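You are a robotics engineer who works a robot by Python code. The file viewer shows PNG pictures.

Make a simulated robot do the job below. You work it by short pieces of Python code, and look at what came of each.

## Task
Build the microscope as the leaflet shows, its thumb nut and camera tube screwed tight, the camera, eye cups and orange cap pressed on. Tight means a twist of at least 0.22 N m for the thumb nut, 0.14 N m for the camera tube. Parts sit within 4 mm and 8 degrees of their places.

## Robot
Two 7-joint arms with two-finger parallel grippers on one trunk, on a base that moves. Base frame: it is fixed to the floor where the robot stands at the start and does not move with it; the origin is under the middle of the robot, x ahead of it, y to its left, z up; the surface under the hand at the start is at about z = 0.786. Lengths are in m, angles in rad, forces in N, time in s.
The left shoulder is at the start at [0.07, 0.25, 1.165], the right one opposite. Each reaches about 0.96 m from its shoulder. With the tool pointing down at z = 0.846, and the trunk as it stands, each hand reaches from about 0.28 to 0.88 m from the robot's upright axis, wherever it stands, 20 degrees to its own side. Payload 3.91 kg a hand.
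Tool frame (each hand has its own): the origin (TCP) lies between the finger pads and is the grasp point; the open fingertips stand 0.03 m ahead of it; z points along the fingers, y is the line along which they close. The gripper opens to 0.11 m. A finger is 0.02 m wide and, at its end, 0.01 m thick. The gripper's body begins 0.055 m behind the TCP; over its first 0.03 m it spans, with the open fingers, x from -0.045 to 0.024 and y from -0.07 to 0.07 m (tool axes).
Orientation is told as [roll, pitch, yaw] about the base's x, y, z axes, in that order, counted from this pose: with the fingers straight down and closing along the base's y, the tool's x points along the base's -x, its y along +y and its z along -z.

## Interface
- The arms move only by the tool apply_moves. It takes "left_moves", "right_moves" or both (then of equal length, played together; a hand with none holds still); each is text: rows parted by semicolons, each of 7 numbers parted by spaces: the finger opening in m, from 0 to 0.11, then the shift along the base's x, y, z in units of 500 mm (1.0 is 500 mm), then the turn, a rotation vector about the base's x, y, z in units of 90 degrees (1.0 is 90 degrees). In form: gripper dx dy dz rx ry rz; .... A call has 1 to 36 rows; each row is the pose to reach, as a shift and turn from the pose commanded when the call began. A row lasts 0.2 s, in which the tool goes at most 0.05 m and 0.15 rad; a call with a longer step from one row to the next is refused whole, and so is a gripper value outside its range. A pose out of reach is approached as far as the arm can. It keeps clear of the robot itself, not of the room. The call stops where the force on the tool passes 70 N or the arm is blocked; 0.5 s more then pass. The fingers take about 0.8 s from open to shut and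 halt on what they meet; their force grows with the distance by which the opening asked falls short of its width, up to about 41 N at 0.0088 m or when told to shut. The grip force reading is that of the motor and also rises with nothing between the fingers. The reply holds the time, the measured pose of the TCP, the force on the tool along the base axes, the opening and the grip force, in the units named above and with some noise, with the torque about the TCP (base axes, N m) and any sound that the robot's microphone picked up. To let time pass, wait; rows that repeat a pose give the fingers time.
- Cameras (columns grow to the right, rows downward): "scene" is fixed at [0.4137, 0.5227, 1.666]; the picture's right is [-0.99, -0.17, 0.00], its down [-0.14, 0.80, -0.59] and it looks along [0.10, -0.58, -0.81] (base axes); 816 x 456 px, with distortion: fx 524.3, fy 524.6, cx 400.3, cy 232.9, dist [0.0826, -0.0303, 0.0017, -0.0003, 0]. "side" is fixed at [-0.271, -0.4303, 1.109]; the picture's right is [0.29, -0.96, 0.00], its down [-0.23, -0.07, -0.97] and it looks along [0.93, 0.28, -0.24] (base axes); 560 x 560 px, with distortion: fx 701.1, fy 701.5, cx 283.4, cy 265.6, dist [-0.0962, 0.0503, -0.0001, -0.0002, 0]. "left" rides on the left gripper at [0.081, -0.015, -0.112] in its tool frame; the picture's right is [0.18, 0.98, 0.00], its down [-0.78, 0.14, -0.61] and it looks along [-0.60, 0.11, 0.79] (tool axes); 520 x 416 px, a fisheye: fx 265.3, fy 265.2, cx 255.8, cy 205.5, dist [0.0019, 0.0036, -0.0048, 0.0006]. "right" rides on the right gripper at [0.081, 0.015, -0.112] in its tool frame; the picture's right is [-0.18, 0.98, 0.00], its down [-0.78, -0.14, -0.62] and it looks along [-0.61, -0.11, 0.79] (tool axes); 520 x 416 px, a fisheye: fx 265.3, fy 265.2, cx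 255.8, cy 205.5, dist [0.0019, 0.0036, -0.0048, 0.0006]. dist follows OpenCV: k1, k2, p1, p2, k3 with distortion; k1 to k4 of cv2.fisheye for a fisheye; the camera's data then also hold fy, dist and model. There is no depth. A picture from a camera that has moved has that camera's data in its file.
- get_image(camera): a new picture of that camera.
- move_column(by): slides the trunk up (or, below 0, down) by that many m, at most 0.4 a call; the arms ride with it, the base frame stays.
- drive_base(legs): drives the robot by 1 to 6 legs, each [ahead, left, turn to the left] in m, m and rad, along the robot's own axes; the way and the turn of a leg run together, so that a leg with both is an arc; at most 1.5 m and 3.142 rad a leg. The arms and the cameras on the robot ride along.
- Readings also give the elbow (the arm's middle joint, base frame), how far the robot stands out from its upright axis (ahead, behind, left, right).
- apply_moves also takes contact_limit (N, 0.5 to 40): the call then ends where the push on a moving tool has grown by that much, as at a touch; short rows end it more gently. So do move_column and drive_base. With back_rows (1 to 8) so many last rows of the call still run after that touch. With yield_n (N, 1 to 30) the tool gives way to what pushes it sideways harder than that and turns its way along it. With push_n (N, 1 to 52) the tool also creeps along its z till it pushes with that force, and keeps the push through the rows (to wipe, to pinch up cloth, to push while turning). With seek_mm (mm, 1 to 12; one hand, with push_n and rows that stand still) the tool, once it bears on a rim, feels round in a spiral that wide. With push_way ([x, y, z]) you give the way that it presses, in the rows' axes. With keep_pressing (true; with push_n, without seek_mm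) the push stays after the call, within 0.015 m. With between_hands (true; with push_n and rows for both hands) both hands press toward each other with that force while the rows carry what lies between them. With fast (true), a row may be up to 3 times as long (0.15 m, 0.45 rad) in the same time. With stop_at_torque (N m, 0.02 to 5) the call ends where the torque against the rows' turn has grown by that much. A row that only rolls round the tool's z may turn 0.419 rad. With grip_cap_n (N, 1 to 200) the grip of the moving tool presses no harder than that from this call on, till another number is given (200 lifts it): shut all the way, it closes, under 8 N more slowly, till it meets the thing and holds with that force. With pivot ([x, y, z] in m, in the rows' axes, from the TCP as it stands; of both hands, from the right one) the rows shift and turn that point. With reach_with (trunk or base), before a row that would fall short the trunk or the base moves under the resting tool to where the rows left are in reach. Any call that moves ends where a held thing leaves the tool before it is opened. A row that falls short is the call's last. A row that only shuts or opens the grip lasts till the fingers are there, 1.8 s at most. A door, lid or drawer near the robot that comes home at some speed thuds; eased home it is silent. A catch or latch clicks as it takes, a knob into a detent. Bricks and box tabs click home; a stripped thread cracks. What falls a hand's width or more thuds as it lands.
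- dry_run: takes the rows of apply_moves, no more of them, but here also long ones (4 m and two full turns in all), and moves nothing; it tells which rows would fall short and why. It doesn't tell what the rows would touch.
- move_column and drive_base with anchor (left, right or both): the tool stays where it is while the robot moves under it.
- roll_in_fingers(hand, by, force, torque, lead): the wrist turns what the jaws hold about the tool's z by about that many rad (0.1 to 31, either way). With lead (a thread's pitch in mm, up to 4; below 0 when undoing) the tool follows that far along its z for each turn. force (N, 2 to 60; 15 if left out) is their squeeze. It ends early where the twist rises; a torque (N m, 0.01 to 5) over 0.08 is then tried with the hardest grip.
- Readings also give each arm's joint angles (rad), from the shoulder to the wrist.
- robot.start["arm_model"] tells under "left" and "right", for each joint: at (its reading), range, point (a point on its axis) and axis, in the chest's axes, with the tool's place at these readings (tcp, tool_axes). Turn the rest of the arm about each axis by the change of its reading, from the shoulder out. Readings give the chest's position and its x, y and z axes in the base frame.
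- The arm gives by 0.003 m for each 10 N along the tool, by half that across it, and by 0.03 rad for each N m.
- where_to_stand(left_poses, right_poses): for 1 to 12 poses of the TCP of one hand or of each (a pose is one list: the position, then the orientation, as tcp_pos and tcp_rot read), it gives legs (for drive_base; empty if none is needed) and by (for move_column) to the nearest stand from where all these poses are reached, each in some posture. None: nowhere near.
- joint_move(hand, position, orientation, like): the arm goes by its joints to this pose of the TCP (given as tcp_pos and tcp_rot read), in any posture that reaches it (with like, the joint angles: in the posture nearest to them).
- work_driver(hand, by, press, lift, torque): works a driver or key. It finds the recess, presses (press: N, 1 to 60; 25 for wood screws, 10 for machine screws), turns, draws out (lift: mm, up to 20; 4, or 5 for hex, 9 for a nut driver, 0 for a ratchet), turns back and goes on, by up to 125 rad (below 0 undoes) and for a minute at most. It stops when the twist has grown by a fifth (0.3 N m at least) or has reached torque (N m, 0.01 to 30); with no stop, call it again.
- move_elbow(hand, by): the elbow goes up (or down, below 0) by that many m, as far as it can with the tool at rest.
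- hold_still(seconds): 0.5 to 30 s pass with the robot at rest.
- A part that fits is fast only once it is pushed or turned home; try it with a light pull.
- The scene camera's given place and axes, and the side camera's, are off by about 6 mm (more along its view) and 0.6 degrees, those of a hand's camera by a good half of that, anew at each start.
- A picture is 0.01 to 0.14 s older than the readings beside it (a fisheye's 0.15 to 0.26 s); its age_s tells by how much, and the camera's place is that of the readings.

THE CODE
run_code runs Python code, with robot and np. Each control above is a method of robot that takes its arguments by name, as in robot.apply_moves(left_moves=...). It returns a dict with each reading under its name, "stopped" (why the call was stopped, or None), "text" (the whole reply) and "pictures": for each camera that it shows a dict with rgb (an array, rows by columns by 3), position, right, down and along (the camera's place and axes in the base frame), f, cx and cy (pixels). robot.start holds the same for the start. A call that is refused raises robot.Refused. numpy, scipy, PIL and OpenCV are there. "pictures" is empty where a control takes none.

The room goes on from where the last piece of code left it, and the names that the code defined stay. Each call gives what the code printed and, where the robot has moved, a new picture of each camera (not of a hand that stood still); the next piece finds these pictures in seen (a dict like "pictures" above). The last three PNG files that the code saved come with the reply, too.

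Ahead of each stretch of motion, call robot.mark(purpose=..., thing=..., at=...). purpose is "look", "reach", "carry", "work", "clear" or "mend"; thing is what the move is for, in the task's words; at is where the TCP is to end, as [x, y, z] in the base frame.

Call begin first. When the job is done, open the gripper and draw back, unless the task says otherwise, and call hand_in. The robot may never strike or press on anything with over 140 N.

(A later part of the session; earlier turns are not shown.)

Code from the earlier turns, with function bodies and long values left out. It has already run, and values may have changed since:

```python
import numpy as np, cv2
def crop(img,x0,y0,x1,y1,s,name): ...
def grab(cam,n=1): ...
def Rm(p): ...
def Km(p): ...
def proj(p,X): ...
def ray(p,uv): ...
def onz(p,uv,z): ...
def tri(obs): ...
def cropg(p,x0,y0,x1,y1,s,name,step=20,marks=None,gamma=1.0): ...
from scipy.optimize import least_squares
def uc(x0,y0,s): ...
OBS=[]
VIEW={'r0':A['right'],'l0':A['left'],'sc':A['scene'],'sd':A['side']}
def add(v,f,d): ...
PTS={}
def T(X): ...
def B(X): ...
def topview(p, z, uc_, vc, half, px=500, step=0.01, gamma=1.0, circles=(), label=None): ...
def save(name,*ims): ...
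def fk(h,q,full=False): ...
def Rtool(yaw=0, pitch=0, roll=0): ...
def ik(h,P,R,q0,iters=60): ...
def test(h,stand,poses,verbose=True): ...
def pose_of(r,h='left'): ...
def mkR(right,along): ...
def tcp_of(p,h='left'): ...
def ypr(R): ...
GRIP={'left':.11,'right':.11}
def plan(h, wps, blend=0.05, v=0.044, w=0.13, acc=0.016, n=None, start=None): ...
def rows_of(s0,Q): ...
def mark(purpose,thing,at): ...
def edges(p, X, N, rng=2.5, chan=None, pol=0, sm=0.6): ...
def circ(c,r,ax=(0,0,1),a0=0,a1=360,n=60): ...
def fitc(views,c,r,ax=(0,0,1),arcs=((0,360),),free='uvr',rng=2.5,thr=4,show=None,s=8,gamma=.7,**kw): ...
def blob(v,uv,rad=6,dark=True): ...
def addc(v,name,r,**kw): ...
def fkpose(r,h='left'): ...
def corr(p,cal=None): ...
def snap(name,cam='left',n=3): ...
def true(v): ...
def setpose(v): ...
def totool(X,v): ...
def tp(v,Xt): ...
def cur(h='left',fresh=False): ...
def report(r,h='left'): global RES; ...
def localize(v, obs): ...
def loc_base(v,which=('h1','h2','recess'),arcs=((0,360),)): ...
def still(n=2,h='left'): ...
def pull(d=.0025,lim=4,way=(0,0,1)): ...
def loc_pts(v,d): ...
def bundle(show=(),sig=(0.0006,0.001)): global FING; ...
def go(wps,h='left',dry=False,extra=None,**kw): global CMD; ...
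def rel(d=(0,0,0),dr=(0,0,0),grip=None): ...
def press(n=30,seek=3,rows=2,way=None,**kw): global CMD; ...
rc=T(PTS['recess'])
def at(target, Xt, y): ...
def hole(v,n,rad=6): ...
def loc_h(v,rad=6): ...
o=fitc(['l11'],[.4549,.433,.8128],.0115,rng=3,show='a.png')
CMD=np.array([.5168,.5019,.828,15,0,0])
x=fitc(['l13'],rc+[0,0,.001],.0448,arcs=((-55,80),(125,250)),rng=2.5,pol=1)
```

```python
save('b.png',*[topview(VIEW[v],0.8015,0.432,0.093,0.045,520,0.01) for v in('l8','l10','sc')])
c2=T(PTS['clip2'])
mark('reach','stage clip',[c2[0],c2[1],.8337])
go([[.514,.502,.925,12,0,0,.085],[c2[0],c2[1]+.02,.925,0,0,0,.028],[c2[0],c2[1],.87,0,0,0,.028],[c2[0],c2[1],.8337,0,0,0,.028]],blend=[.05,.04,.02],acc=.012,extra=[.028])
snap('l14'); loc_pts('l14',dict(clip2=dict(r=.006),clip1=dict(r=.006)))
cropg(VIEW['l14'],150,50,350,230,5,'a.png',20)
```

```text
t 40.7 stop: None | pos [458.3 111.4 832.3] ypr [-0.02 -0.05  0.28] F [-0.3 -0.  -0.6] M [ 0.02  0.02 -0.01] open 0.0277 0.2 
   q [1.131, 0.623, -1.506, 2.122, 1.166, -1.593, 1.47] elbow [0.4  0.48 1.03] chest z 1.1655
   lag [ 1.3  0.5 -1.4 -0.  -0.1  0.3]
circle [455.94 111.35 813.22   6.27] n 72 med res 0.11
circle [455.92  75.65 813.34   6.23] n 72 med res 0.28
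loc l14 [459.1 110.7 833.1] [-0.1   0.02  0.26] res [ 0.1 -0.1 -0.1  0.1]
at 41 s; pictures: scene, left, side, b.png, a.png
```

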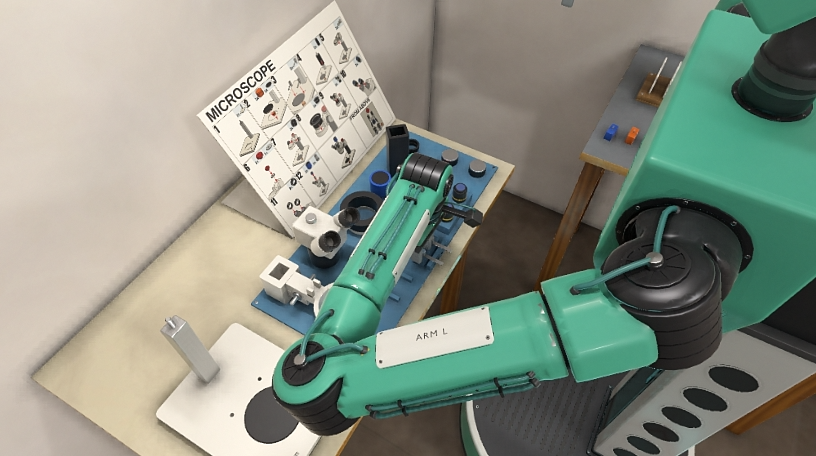

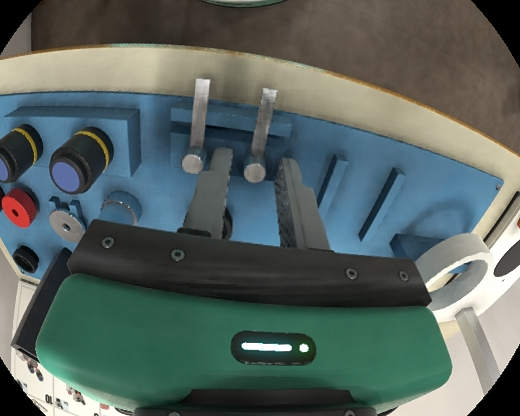

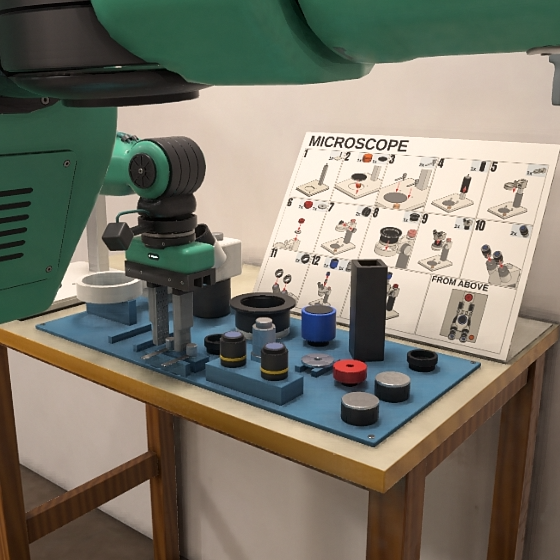

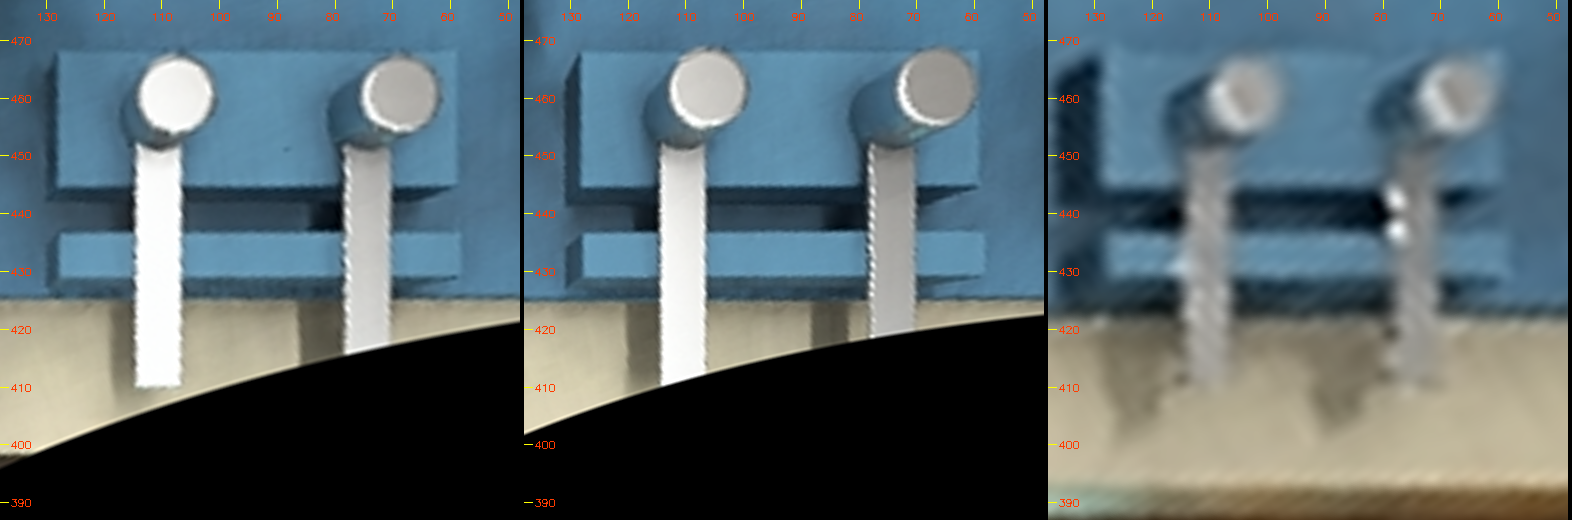

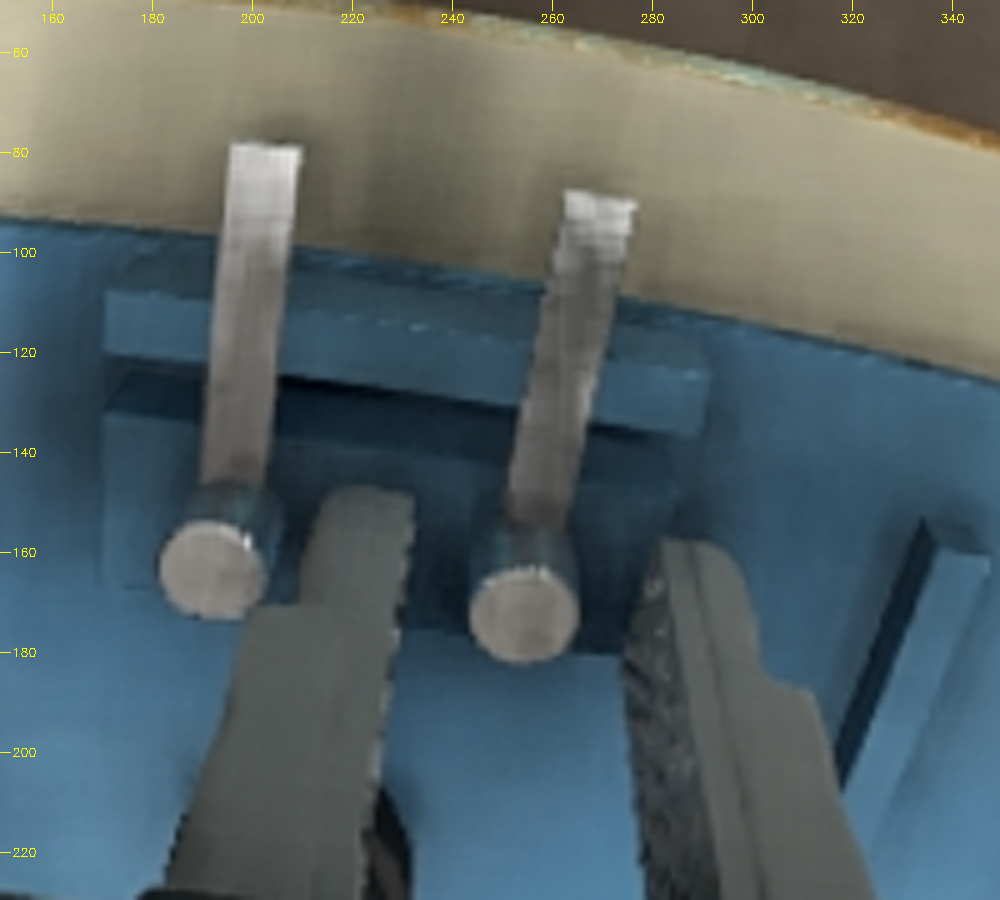

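```python
go([rel((-.001,0,0),grip=0.0)],n=1,extra=[0.0])
snap('l15'); loc_pts('l15',dict(clip1=dict(r=.0061)))
x=fitc(['l15'],c2,.0061,arcs=((-70,70),(110,250)),show='b.png'); CLT=totool(x,'l15'); print(CLT*1000)
h2=T(PTS['h2']); h1=T(PTS['h1'])
tg=at(h2+[0,0,.0125+.012+.022],CLT,(0,0,0))
mark('carry','stage clip',tg-[0,0,.034,0,0,0])
go([rel((0,0,.095)),[.54,.47,.93,0,0,0],[tg[0],tg[1],.905,0,0,0],tg],blend=[.05,.06,.02],acc=.012)
snap('l16')
cropg(VIEW['l16'],130,50,350,230,5,'a.png',20)
```

```text
t 41.5 stop: None | pos [456.7 111.2 833.1] ypr [-0.14 -0.06 -0.07] F [ 1.2 -1.9 -0.1] M [-0.07 -0.04  0.01] open 0.0114 41.5 
   q [1.129, 0.627, -1.504, 2.128, 1.164, -1.59, 1.471] elbow [0.4  0.48 1.03] chest z 1.1655
   lag [ 0.7  0.4 -0.6 -0.1 -0.1 -0.1]
circle [456.06  74.63 813.34   6.17] n 72 med res 0.18
loc l15 [457.5 111.6 833.6] [-0.17 -0.05 -0.07] res [0. 0.]
circle [457.22 111.66 813.22   6.38] n 53 med res 0.27
[ 0.2879  0.134  20.3837]
t 45.9 stop: None | pos [569.7 535.4 865.5] ypr [-0.11 -0.08  0.  ] F [-0.2 -0.8 -0.3] M [0.01 0.01 0.  ] open 0.0114 40.7 
   q [1.122, 1.281, -1.306, 1.634, 1.435, -1.412, 0.333] elbow [0.22 0.64 1.12] chest z 1.1693
   lag [-3.1 -0.9  0.7 -0.1 -0.1  0. ]
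at 46 s; pictures: scene, left, side, b.png, a.png
```

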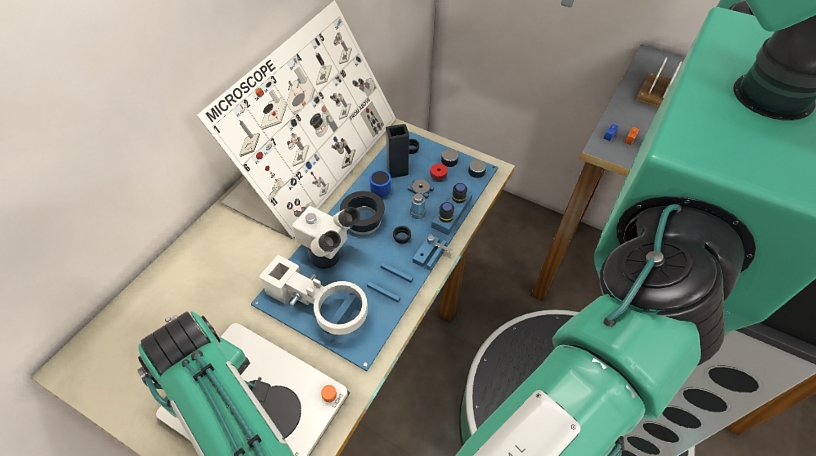

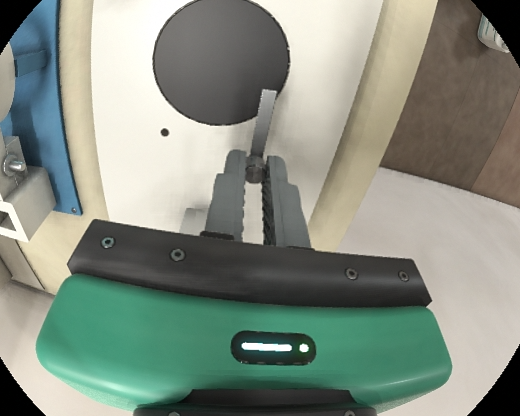

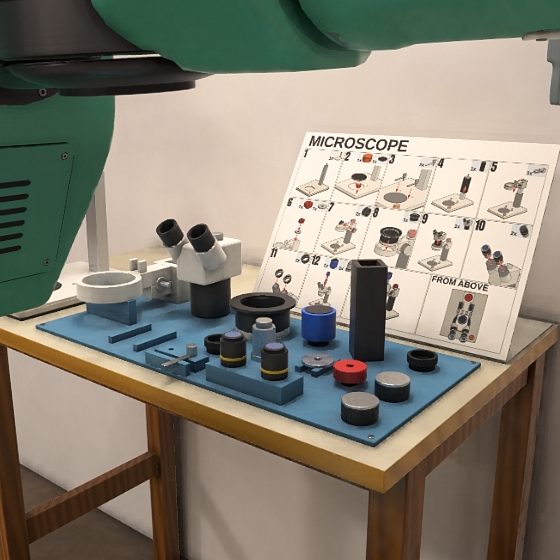

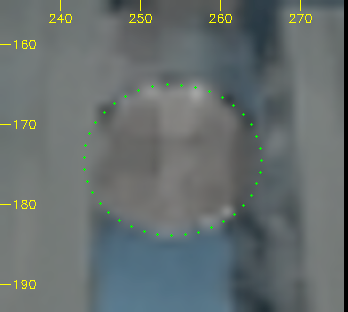

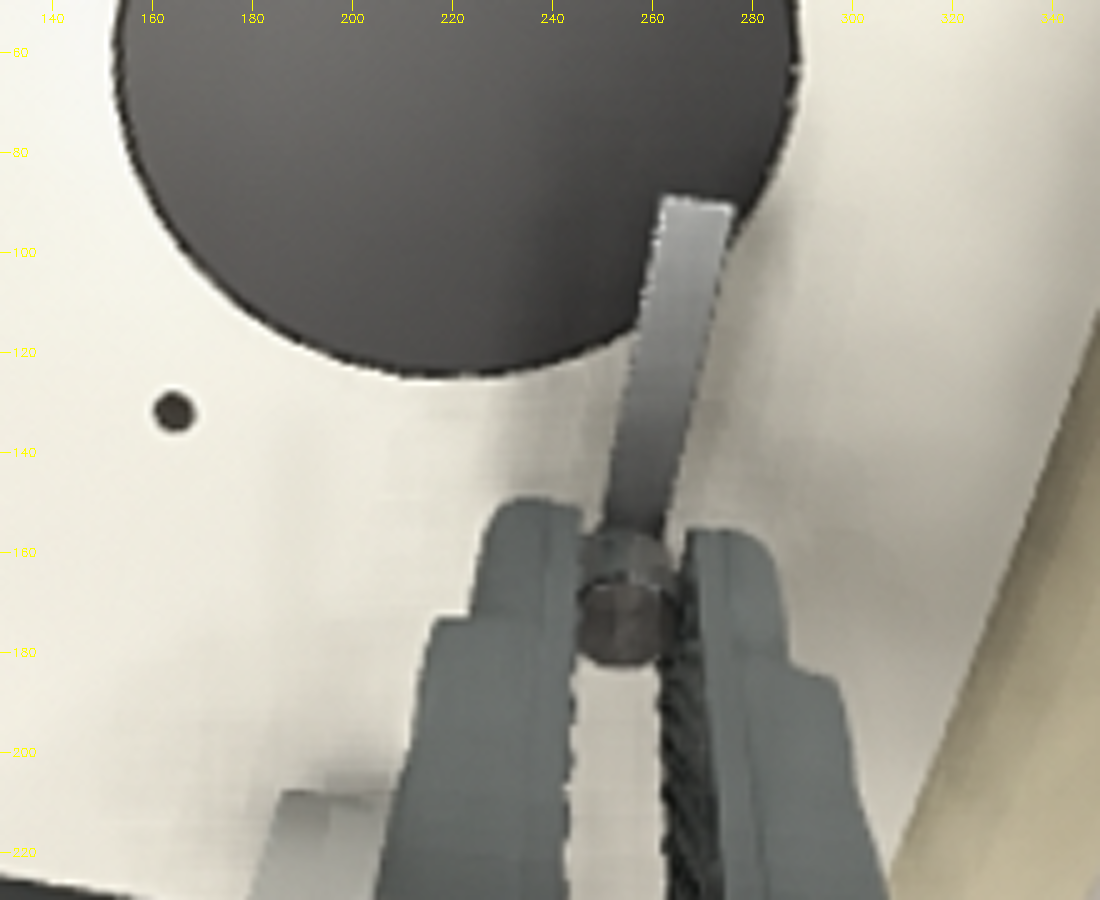

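```python
def loc_b(v,holes=('h1',),arcs=((-150,20),),more={}):
    d={n:hole(v,n,7) for n in holes}; d['recess']=dict(r=.0456,pol=1,arcs=arcs,rng=3,free='uv'); d.update(more); loc_pts(v,d)
loc_b('l16',arcs=((-160,15),(70,120)))
x=fitc(['l16'],tp('l16',CLT),.0061,arcs=((-70,70),(110,250))); print(totool(x,'l16')*1000)
go([rel((.0008,0,-.015))],acc=.006,extra=[0])
snap('l17'); loc_b('l17',arcs=((-160,15),(70,120)))
print('hole in tool',totool(h2,'l17')*1000,'clip',CLT*1000,CMD)
```

```text
circle [516.05 502.48 797.71  45.6 ] n 42 med res 0.20
loc l16 [570.1 535.4 865.6] [-0.12 -0.04 -0.05] res [ 0.  0. -0.  0.]
circle [569.96 535.46 845.22   5.89] n 50 med res 0.20
[ 0.179   0.0784 20.3819]
t 46.9 stop: None | pos [573.2 535.2 851.3] ypr [-0.09 -0.1   0.07] F [ 0.4 -0.3  0.5] M [0.02 0.03 0.02] open 0.0114 41.1 
   q [1.103, 1.264, -1.311, 1.611, 1.424, -1.388, 0.328] elbow [0.22 0.63 1.11] chest z 1.1693
   lag [-0.3 -1.1  1.4 -0.1 -0.1  0.1]
circle [516.15 502.73 797.71  45.6 ] n 40 med res 0.10
loc l17 [573.6 535.  851.4] [-0.07 -0.07  0.08] res [ 0.  0. -0.  0.]
hole in tool [ 1.0788  1.3477 53.4242] clip [ 0.2879  0.134  20.3837] [0.5735 0.5363 0.8498 0.     0.     0.    ]
at 47 s; pictures: scene, left, side
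```

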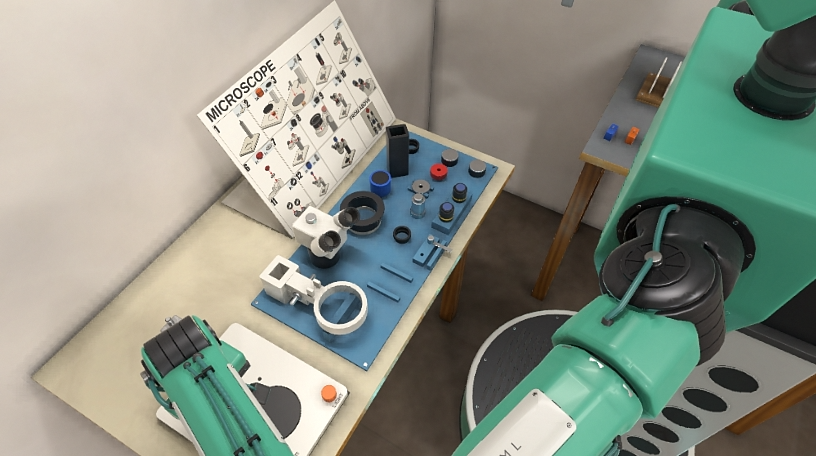

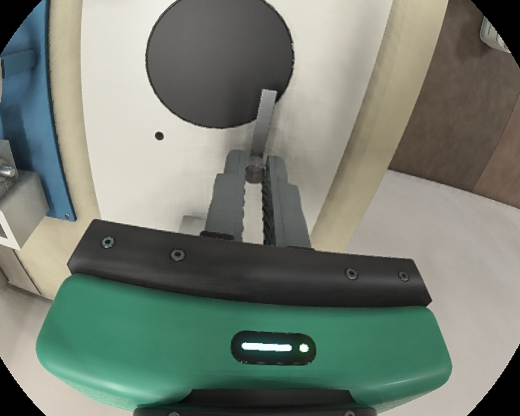

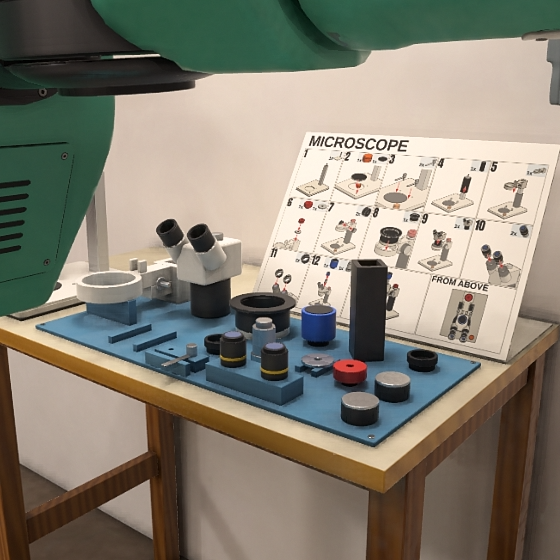

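```python
go([rel((-.0008,.0011,-.003)),rel((-.0008,.0011,-.024))],contact_limit=5,v=.005,blend=.001)
snap('l18'); loc_b('l18',arcs=((-160,15),(70,120)))
print('hole in tool',totool(h2,'l18')*1000)
cropg(VIEW['l18'],130,50,350,230,5,'a.png',20)
```

```text
t 48.7 stop: stopped in row 5 (left hand): the force on the tool changed by as much as was asked; the commanded pose now lies on the row's line, as far along as the tool got | pos [572.5 537.3 831.7] ypr [-0.06 -0.05 -0.07] F [ 1.   0.2 -1. ] M [-0.02 -0.02  0.01] open 0.0114 40.9 
   q [1.1, 1.255, -1.354, 1.59, 1.422, -1.339, 0.321] elbow [0.22 0.63 1.11] chest z 1.1692
   > stopped in row 5 (left hand): the force on the tool changed by as much as was asked; the commanded pose now lies on the row's line, as far along as the tool got
circle [515.75 502.08 797.71  45.6 ] n 32 med res 0.17
loc l18 [573.2 537.6 831.6] [-0.04  0.03 -0.08] res [-0.2 -0.1  0.1  0.2]
hole in tool [ 0.817  -1.106  33.6297]
at 49 s; pictures: scene, left, side, a.png
```

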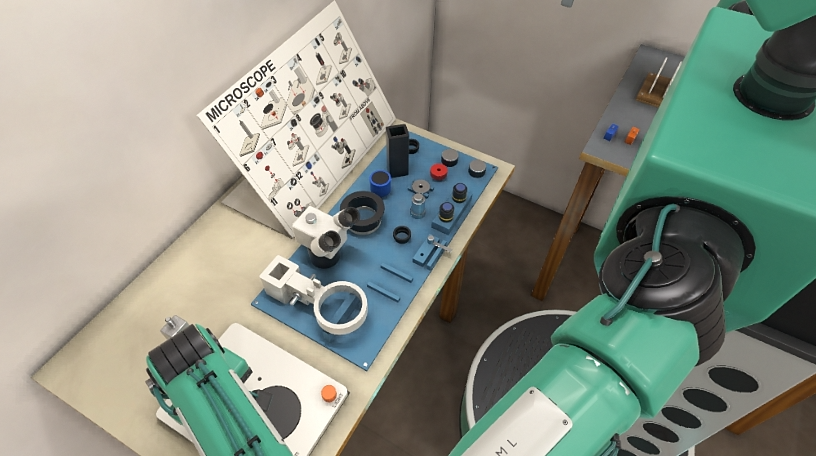

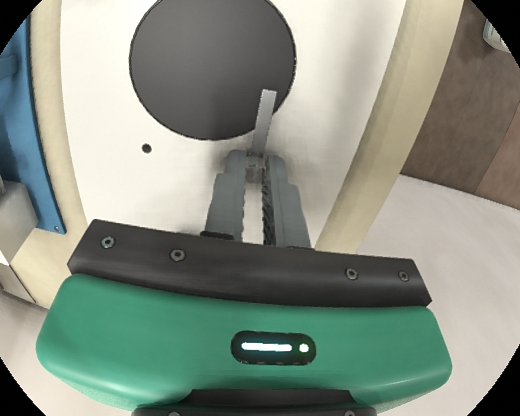

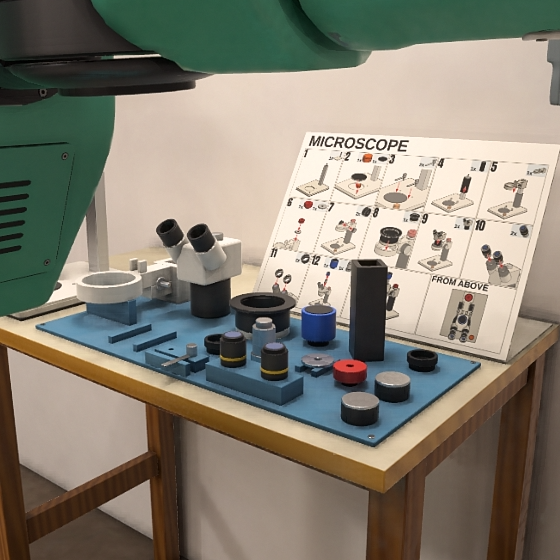

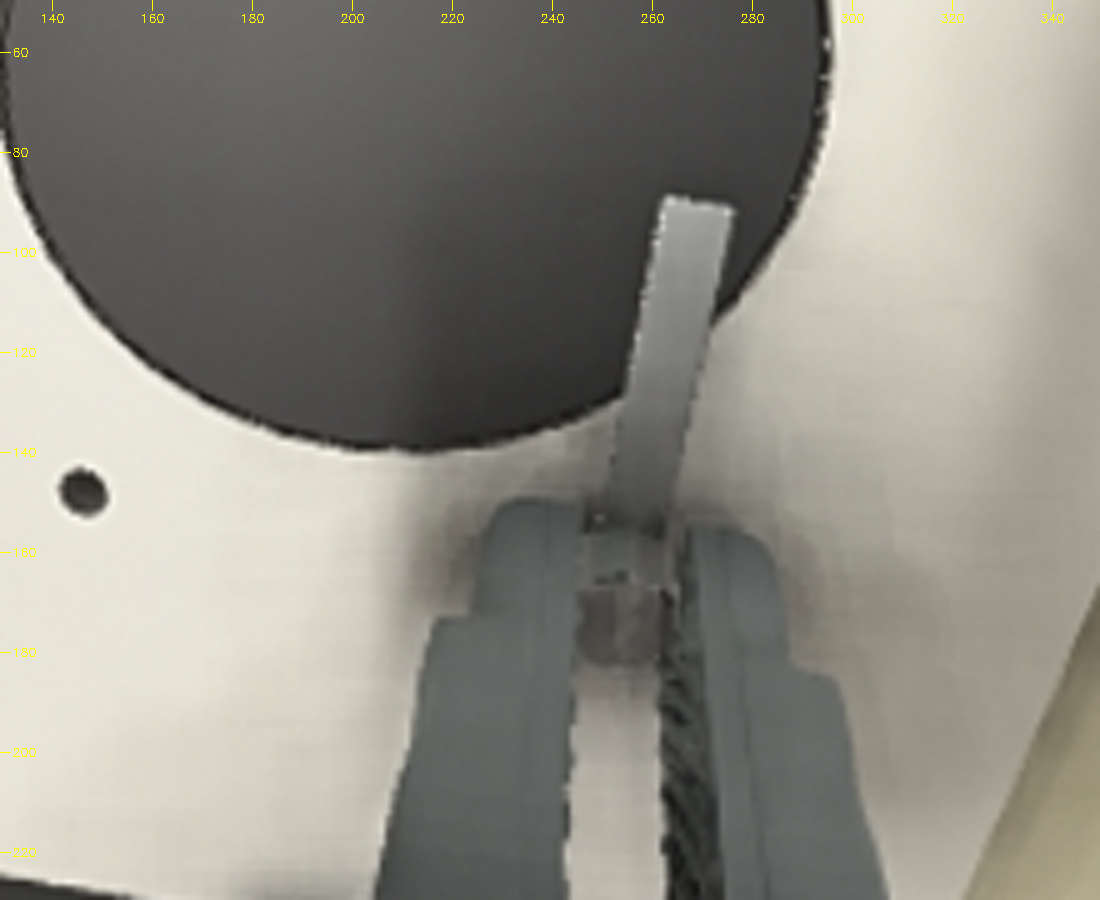

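```python
def go(wps,h='left',dry=False,extra=None,**kw):
    global CMD
    pk={k:kw.pop(k) for k in('blend','v','w','acc','n') if k in kw}
    s0,Q=plan(h,wps,start=CMD,**pk)
    if extra is not None: Q=np.vstack([Q]+[np.r_[Q[-1,:6],g] for g in extra])
    if dry: print(len(Q),'rows;',robot.dry_run(**{h+'_moves':rows_of(s0,Q)})['text']); return Q
    r=robot.apply_moves(**{h+'_moves':rows_of(s0,Q)},**kw); GRIP[h]=Q[-1,6]
    report(r,h)
    if not r['stopped']: CMD=Q[-1,:6].copy(); print('   lag',np.round((cur()-CMD)*[1e3,1e3,1e3,1,1,1],1))
    elif "row's line" in r['stopped']:
        A_=np.vstack([s0,Q])[:,:6]; D=np.vstack([a+(b-a)*np.linspace(0,1,40)[:,None] for a,b in zip(A_,A_[1:])])
        CMD=D[np.linalg.norm((D-cur())*[1,1,1,.002,.002,.002],axis=1).argmin()].copy()
    else: CMD=cur().copy()
    return r
CMD=np.array([.5727,.5374,.8314,0,0,0]); c1=T(PTS['clip1'])
mark('clear','stage clip',[.572,.537,.87])
go([rel(grip=.028)],n=1)
mark('reach','stage clip',[c1[0],c1[1],.8337])
go([rel((-.002,0,.095)),[c1[0]+.005,c1[1]+.02,.925,0,0,0],[c1[0],c1[1],.87,0,0,0],[c1[0],c1[1],.8337,0,0,0]],blend=[.05,.04,.02],acc=.012,extra=[.028,0.0])
snap('l19')
x=fitc(['l19'],tp('l19',CLT),.006,arcs=((-70,70),(110,250)),show='b.png'); CLT2=totool(x,'l19'); print(CLT2*1000,true('l19')[0])
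cropg(VIEW['l19'],130,50,350,230,5,'a.png',20)
```

```text
t 49.2 stop: None | pos [572.4 537.  831.7] ypr [-0.05 -0.08 -0.08] F [ 0.5  0.3 -0.7] M [-0.01  0.01  0.  ] open 0.0283 0.0 
   q [1.1, 1.255, -1.354, 1.59, 1.422, -1.34, 0.323] elbow [0.22 0.63 1.11] chest z 1.1693
   lag [-0.3 -0.4  0.3 -0.1 -0.1 -0.1]
t 54.3 stop: None | pos [455.   75.4 832.2] ypr [-0.13 -0.2  -0.07] F [ 1.  -2.3 -0.5] M [-0.09 -0.01 -0.04] open 0.0113 40.5 
   q [1.119, 0.529, -1.504, 2.086, 1.15, -1.614, 1.522] elbow [0.42 0.44 1.02] chest z 1.1685
   lag [-2.2  0.5 -1.5 -0.1 -0.2 -0.1]
circle [456.2   76.71 811.83   6.59] n 28 med res 0.35
[-1.2953  1.3778 20.3793] [0.455  0.0754 0.8322]
at 54 s; pictures: scene, left, side, b.png, a.png
```

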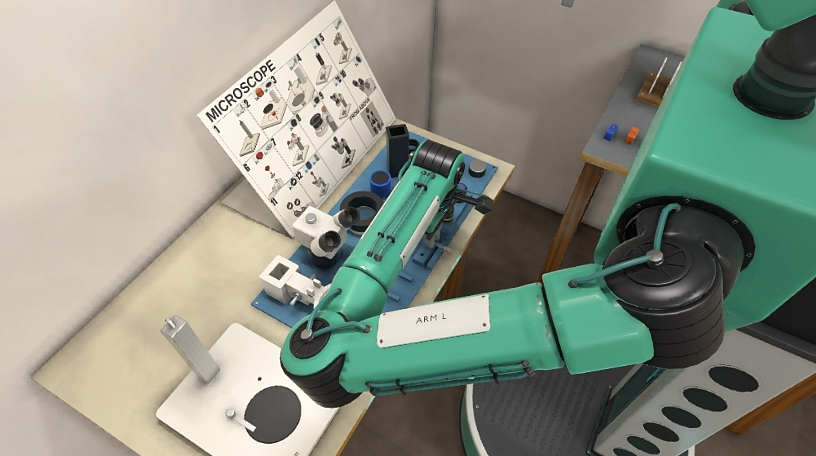

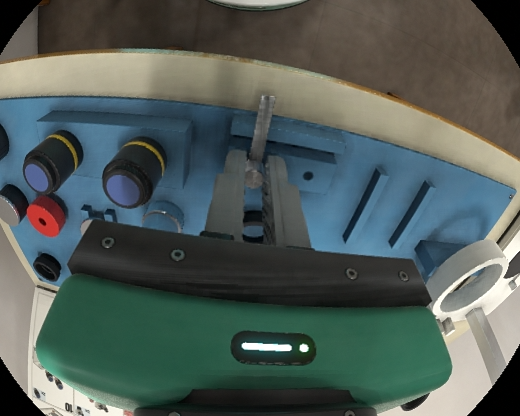

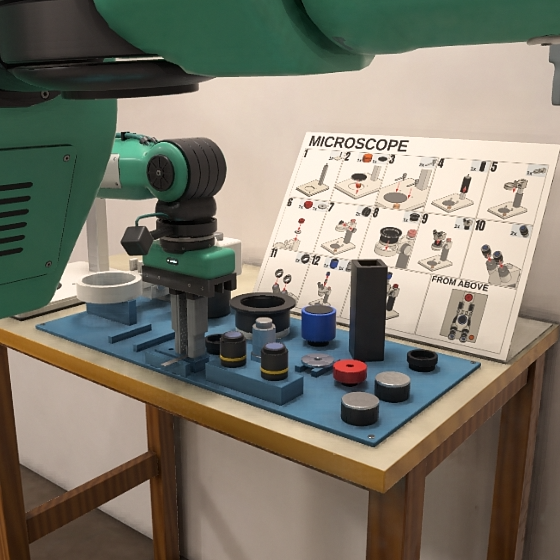

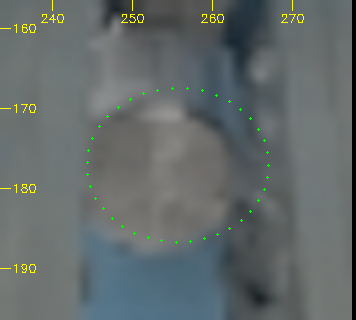

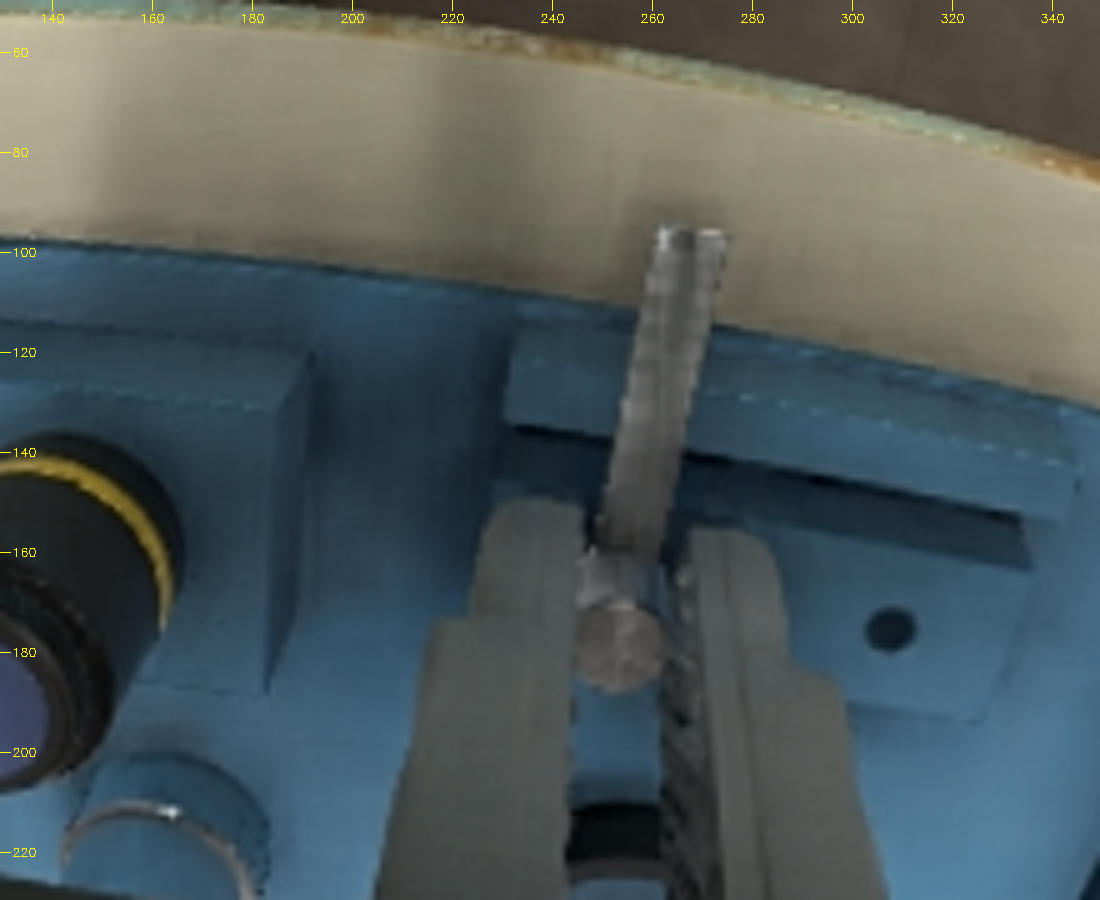

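```python
CLT2=np.array([-.0022,0,.0191])
tg=at(h1+[0,0,.0133+.019],CLT2,(0,0,0))
mark('carry','stage clip',tg-[0,0,.019,0,0,0])
go([rel((0,0,.095)),[.535,.42,.93,0,0,0],[tg[0],tg[1],.905,0,0,0],[tg[0],tg[1],.87,0,0,0],tg],blend=[.05,.05,.02,.01],acc=.01,extra=[0])
snap('l20'); loc_b('l20',holes=(),arcs=((-120,-70),(-15,160)),more=dict(ocap=dict(r=o[3],rng=3)) if proj(corr(VIEW['l20']),PTS['ocap'])[0][1]>22 else {})
x=fitc(['l20'],tp('l20',CLT2),.006,arcs=((-70,70),(110,250)),rng=1.5,show='b.png'); print(totool(x,'l20')*1000,'hole',totool(h1,'l20')*1000)
cropg(VIEW['l20'],150,0,400,230,5,'a.png',20)
```

```text
t 58.1 stop: None | pos [568.3 470.7 847.7] ypr [-0.12 -0.21  0.06] F [0.2 0.5 0.4] M [-0.01  0.01 -0.01] open 0.0113 41.1 
   q [1.105, 1.213, -1.33, 1.728, 1.381, -1.401, 0.499] elbow [0.24 0.63 1.1 ] chest z 1.172
   lag [-1.9  2.1 -1.7 -0.1 -0.2  0.1]
circle [515.72 504.59 797.71  45.6 ] n 43 med res 0.20
loc l20 [569.1 468.7 847.6] [-0.09 -0.19  0.06] res [-0.  0.]
circle [570.61 468.72 828.47   6.34] n 48 med res 0.31
[-1.5815  0.0267 19.1055] hole [-3.4049 -0.1215 49.5659]
at 58 s; pictures: scene, left, side, b.png, a.png
```

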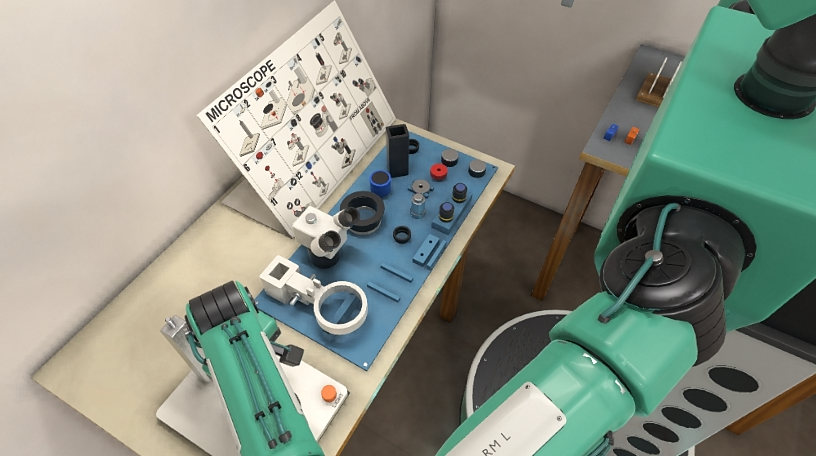

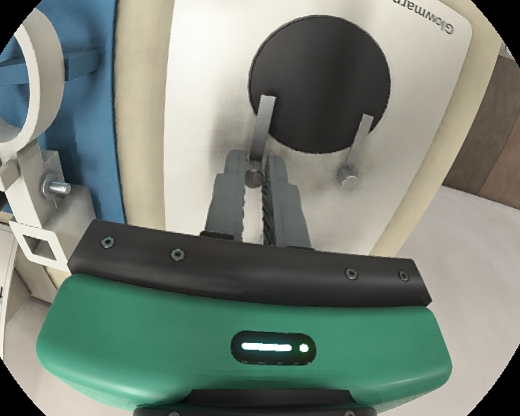

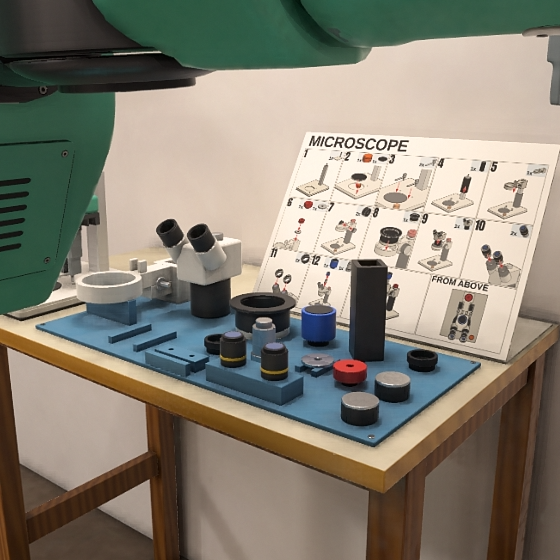

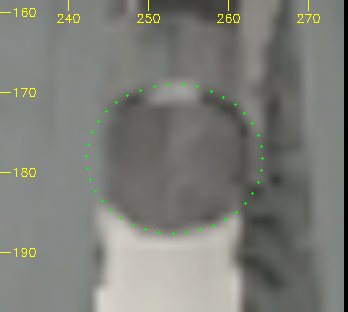

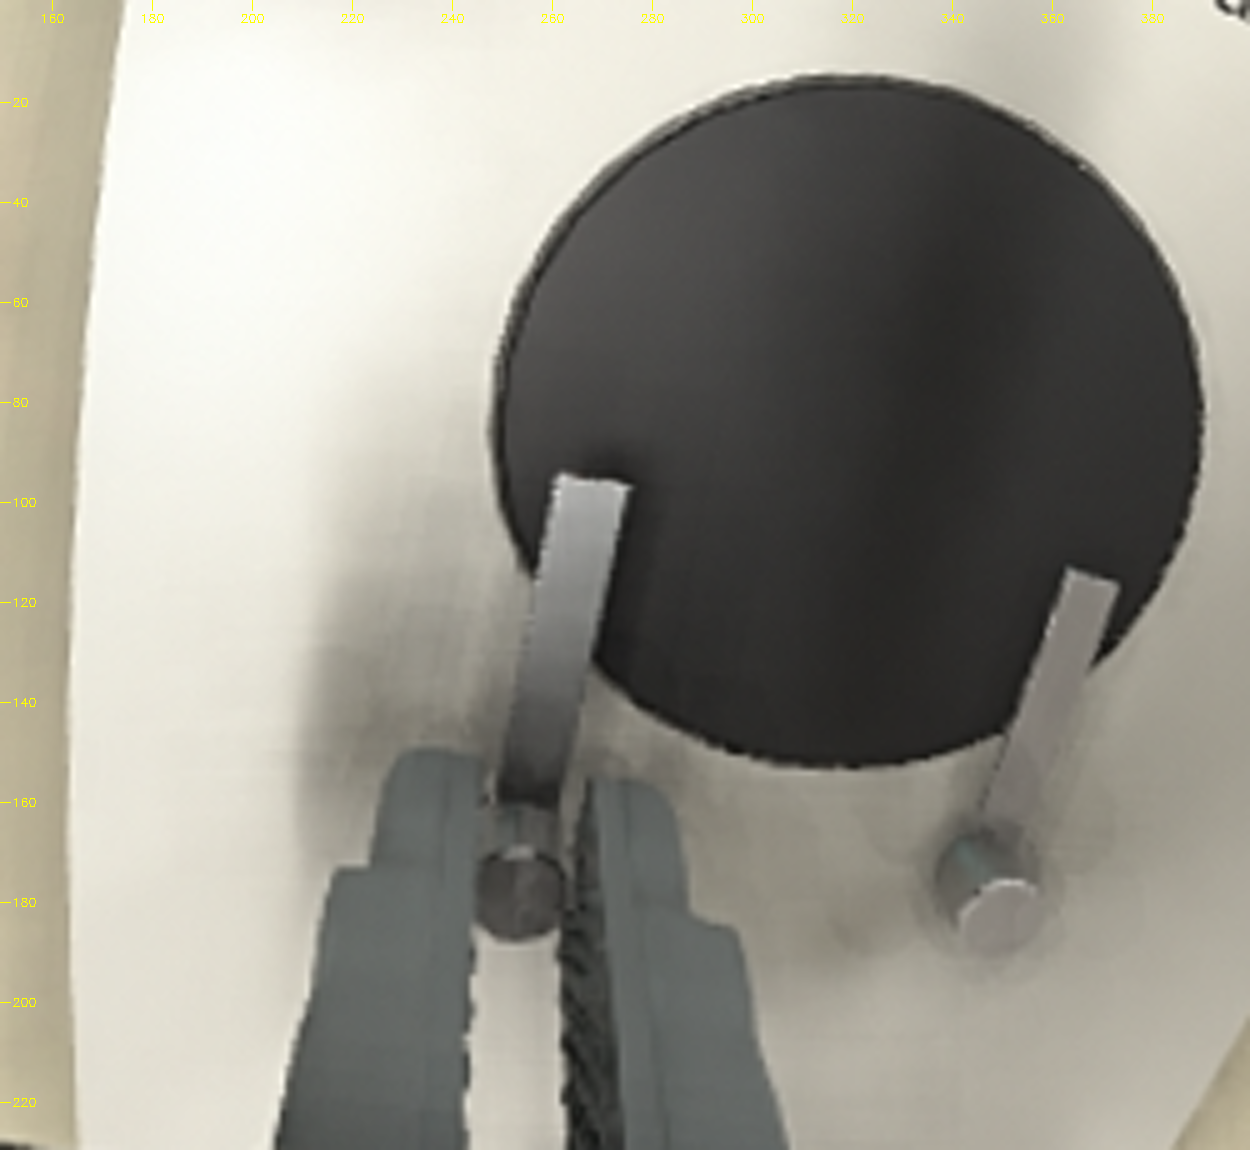

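```python
def tproj(Xt,v='l20'): return proj(corr(VIEW[v]),B(tp(v,Xt)))[0]
def ton(uv,zt,v='l20'):
    P,R=true(v); q=corr(VIEW[v]); o_=(T(q['position'])-P)@R; d=T(ray(q,uv)[0])@R; return o_+d*(zt-o_[2])/d[2]
a=ton((253.5,182.6),.0204); b=ton((269,89.4),.0325); print(a,b)
s=least_squares(lambda d:np.r_[tproj(a+d)-(252.8,187.5),tproj(b+d)-(268,95.3)],np.zeros(3),x_scale=1e-3); print(s.x*1000,s.fun)
x=fitc(['l20'],rc,.0456,arcs=((-120,-70),(-15,15),(70,250)),pol=1,free='uvz')
localize('l20',[(h2+[0,0,.0133],np.array([349.2,182.3]))]+[(rc+d,proj(corr(VIEW['l20']),B(x[:3]+d))[0]) for d in np.array([[.0456,0,0],[-.0456,0,0],[0,.0456,0],[0,-.0456,0]])])
print('hole',totool(h1,'l20')*1000,CMD)
```

```text
[-0.0051  0.0008  0.0204] [ 0.0479 -0.0005  0.0325]
[-3.3163  0.1363 -0.3031] [-0.0746 -0.0122  0.0676  0.0114]
circle [516.36 501.78 798.77  45.6 ] n 52 med res 0.12
loc l20 [569.3 469.3 846.8] [-0.09 -0.18  0.06] res [ 0.   1.3 -0.  -0.1 -0.1  0.1 -0.1 -0.1  0.1 -0. ]
hole [-3.1967 -0.7704 48.7574] [0.5701 0.4686 0.8494 0.     0.     0.    ]
at 58 s; pictures: none, as the robot has not moved
```

```python
go([rel((-.0005,-.0001,-.003)),rel((-.0005,-.0001,-.023))],contact_limit=5,v=.005,blend=.001)
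snap('l21'); loc_b('l21',holes=(),arcs=((-120,-80),(-15,15),(70,230)))
print('hole in tool',totool(h1,'l21')*1000)
cropg(VIEW['l21'],150,0,400,230,5,'a.png',20)
```

```text
t 59.2 stop: stopped in row 3 (left hand): the force on the tool changed by as much as was asked; the commanded pose now lies on the row's line, as far along as the tool got | pos [568.9 469.1 844.1] ypr [-0.05 -0.16  0.03] F [ 0.1  0.  -0.6] M [-0.01  0.02  0.01] open 0.0113 41.0 
   q [1.098, 1.21, -1.33, 1.726, 1.377, -1.395, 0.501] elbow [0.24 0.63 1.1 ] chest z 1.172
   > stopped in row 3 (left hand): the force on the tool changed by as much as was asked; the commanded pose now lies on the row's line, as far along as the tool got
circle [515.59 503.75 797.71  45.6 ] n 37 med res 0.20
loc l21 [569.8 467.8 844.1] [-0.06 -0.07 -0.01] res [-0.  0.]
hole in tool [-2.5687  0.7843 46.0895]
at 59 s; pictures: scene, left, side, a.png
```

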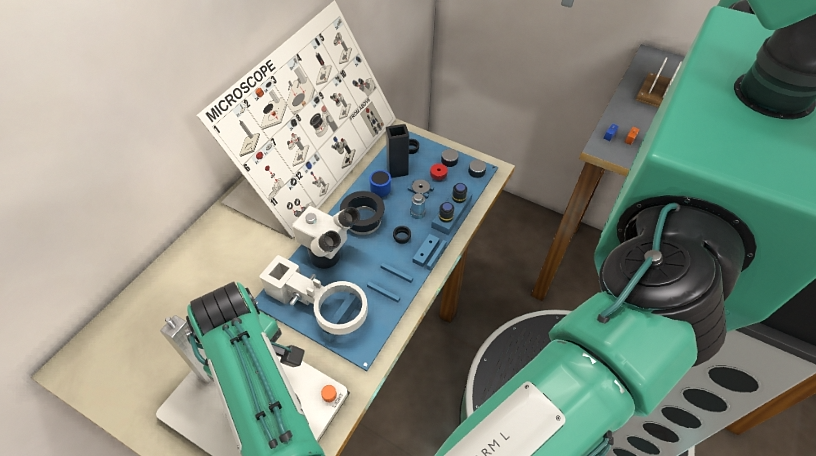

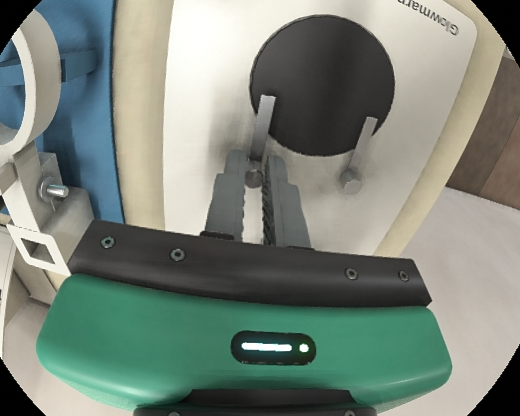

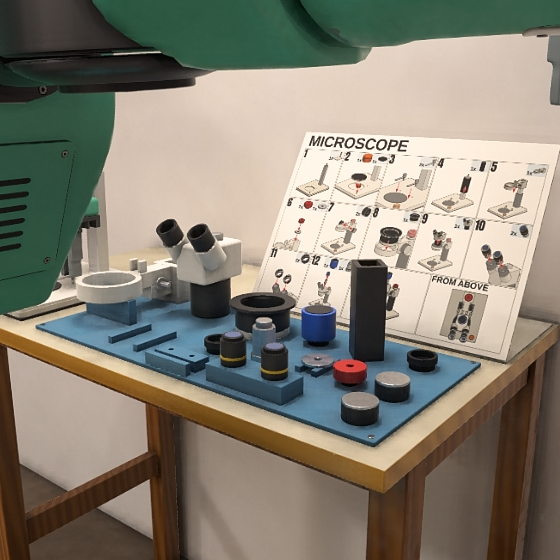

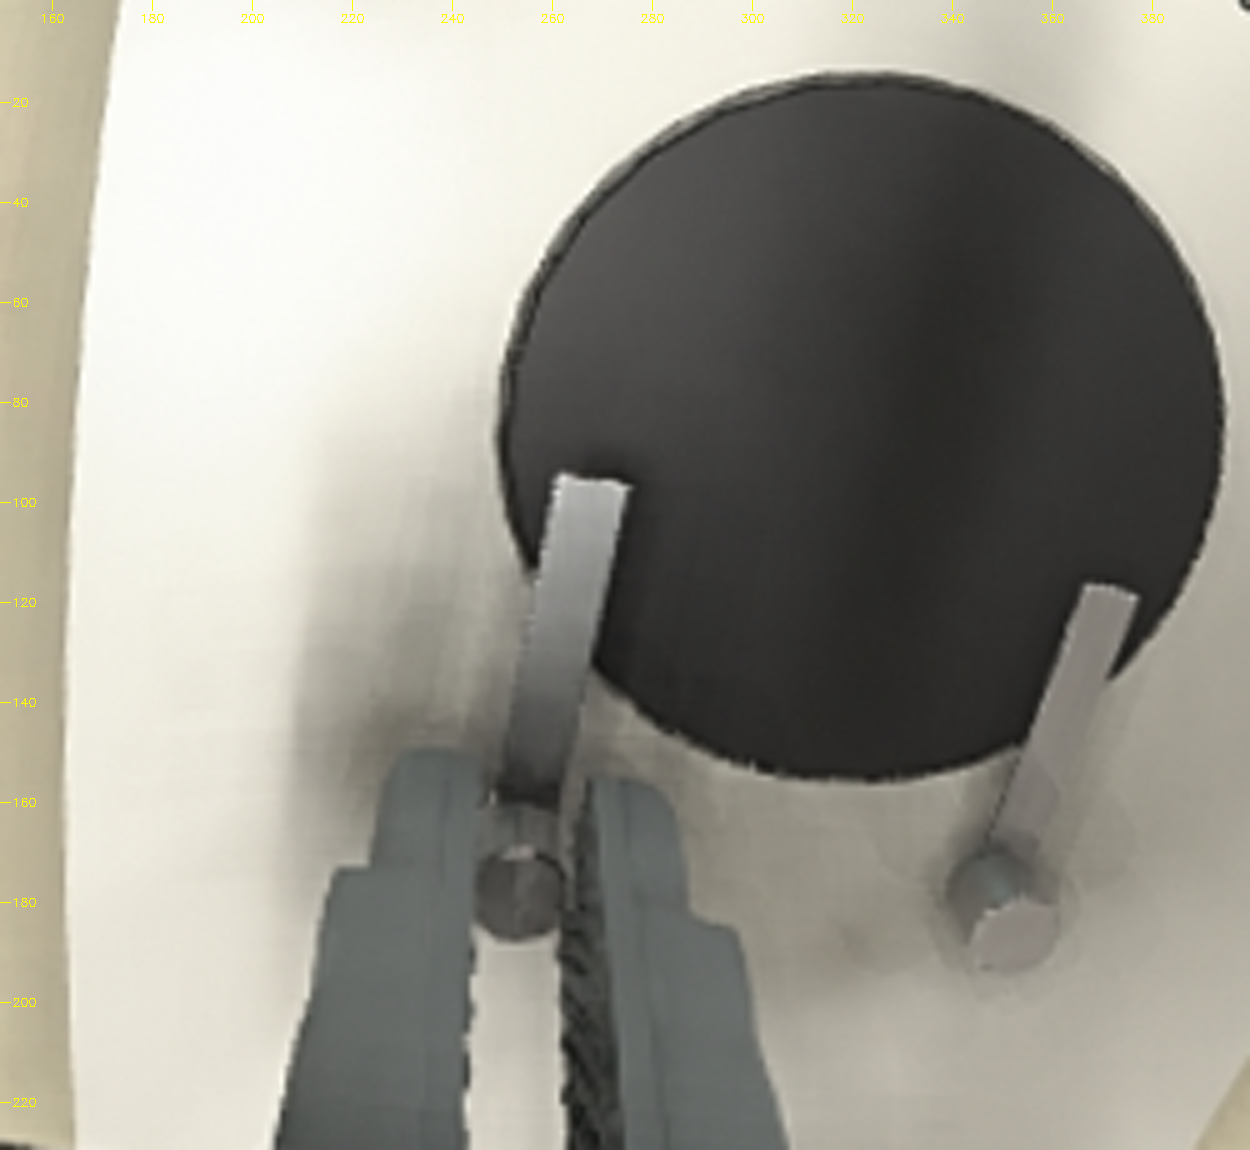

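```python
mark('work','stage clip',[.5697,.4686,.831])
press(10,3)
snap('l22'); loc_b('l22',holes=(),arcs=((-120,-80),(-15,15),(70,230)))
print('hole in tool',totool(h1,'l22')*1000)
cropg(VIEW['l22'],150,0,420,230,5,'a.png',20)
```

```text
t 66.8 stop: stopped in row 2 (left hand): it sank and bears again, or is held from two sides; the commanded pose is now the measured one | pos [570.6 469.5 831.3] ypr [ 0.38 -0.85 -0.76] F [-1.3 -2.7  1.9] M [-0.04  0.05 -0.03] open 0.0113 41.0 
   q [1.07, 1.196, -1.318, 1.693, 1.384, -1.382, 0.487] elbow [0.24 0.62 1.1 ] chest z 1.1719
   > the left tool went since the first touch: [0.0015, 0.0, 0.0001]
   > stopped in row 2 (left hand): it sank and bears again, or is held from two sides; the commanded pose is now the measured one
circle [515.61 502.65 797.71  45.6 ] n 46 med res 0.26
loc l22 [571.5 469.3 831.5] [ 0.38 -0.89 -0.77] res [-0.  0.]
hole in tool [-1.3155 -0.2266 33.433 ]
at 67 s; pictures: scene, left, side, a.png
```

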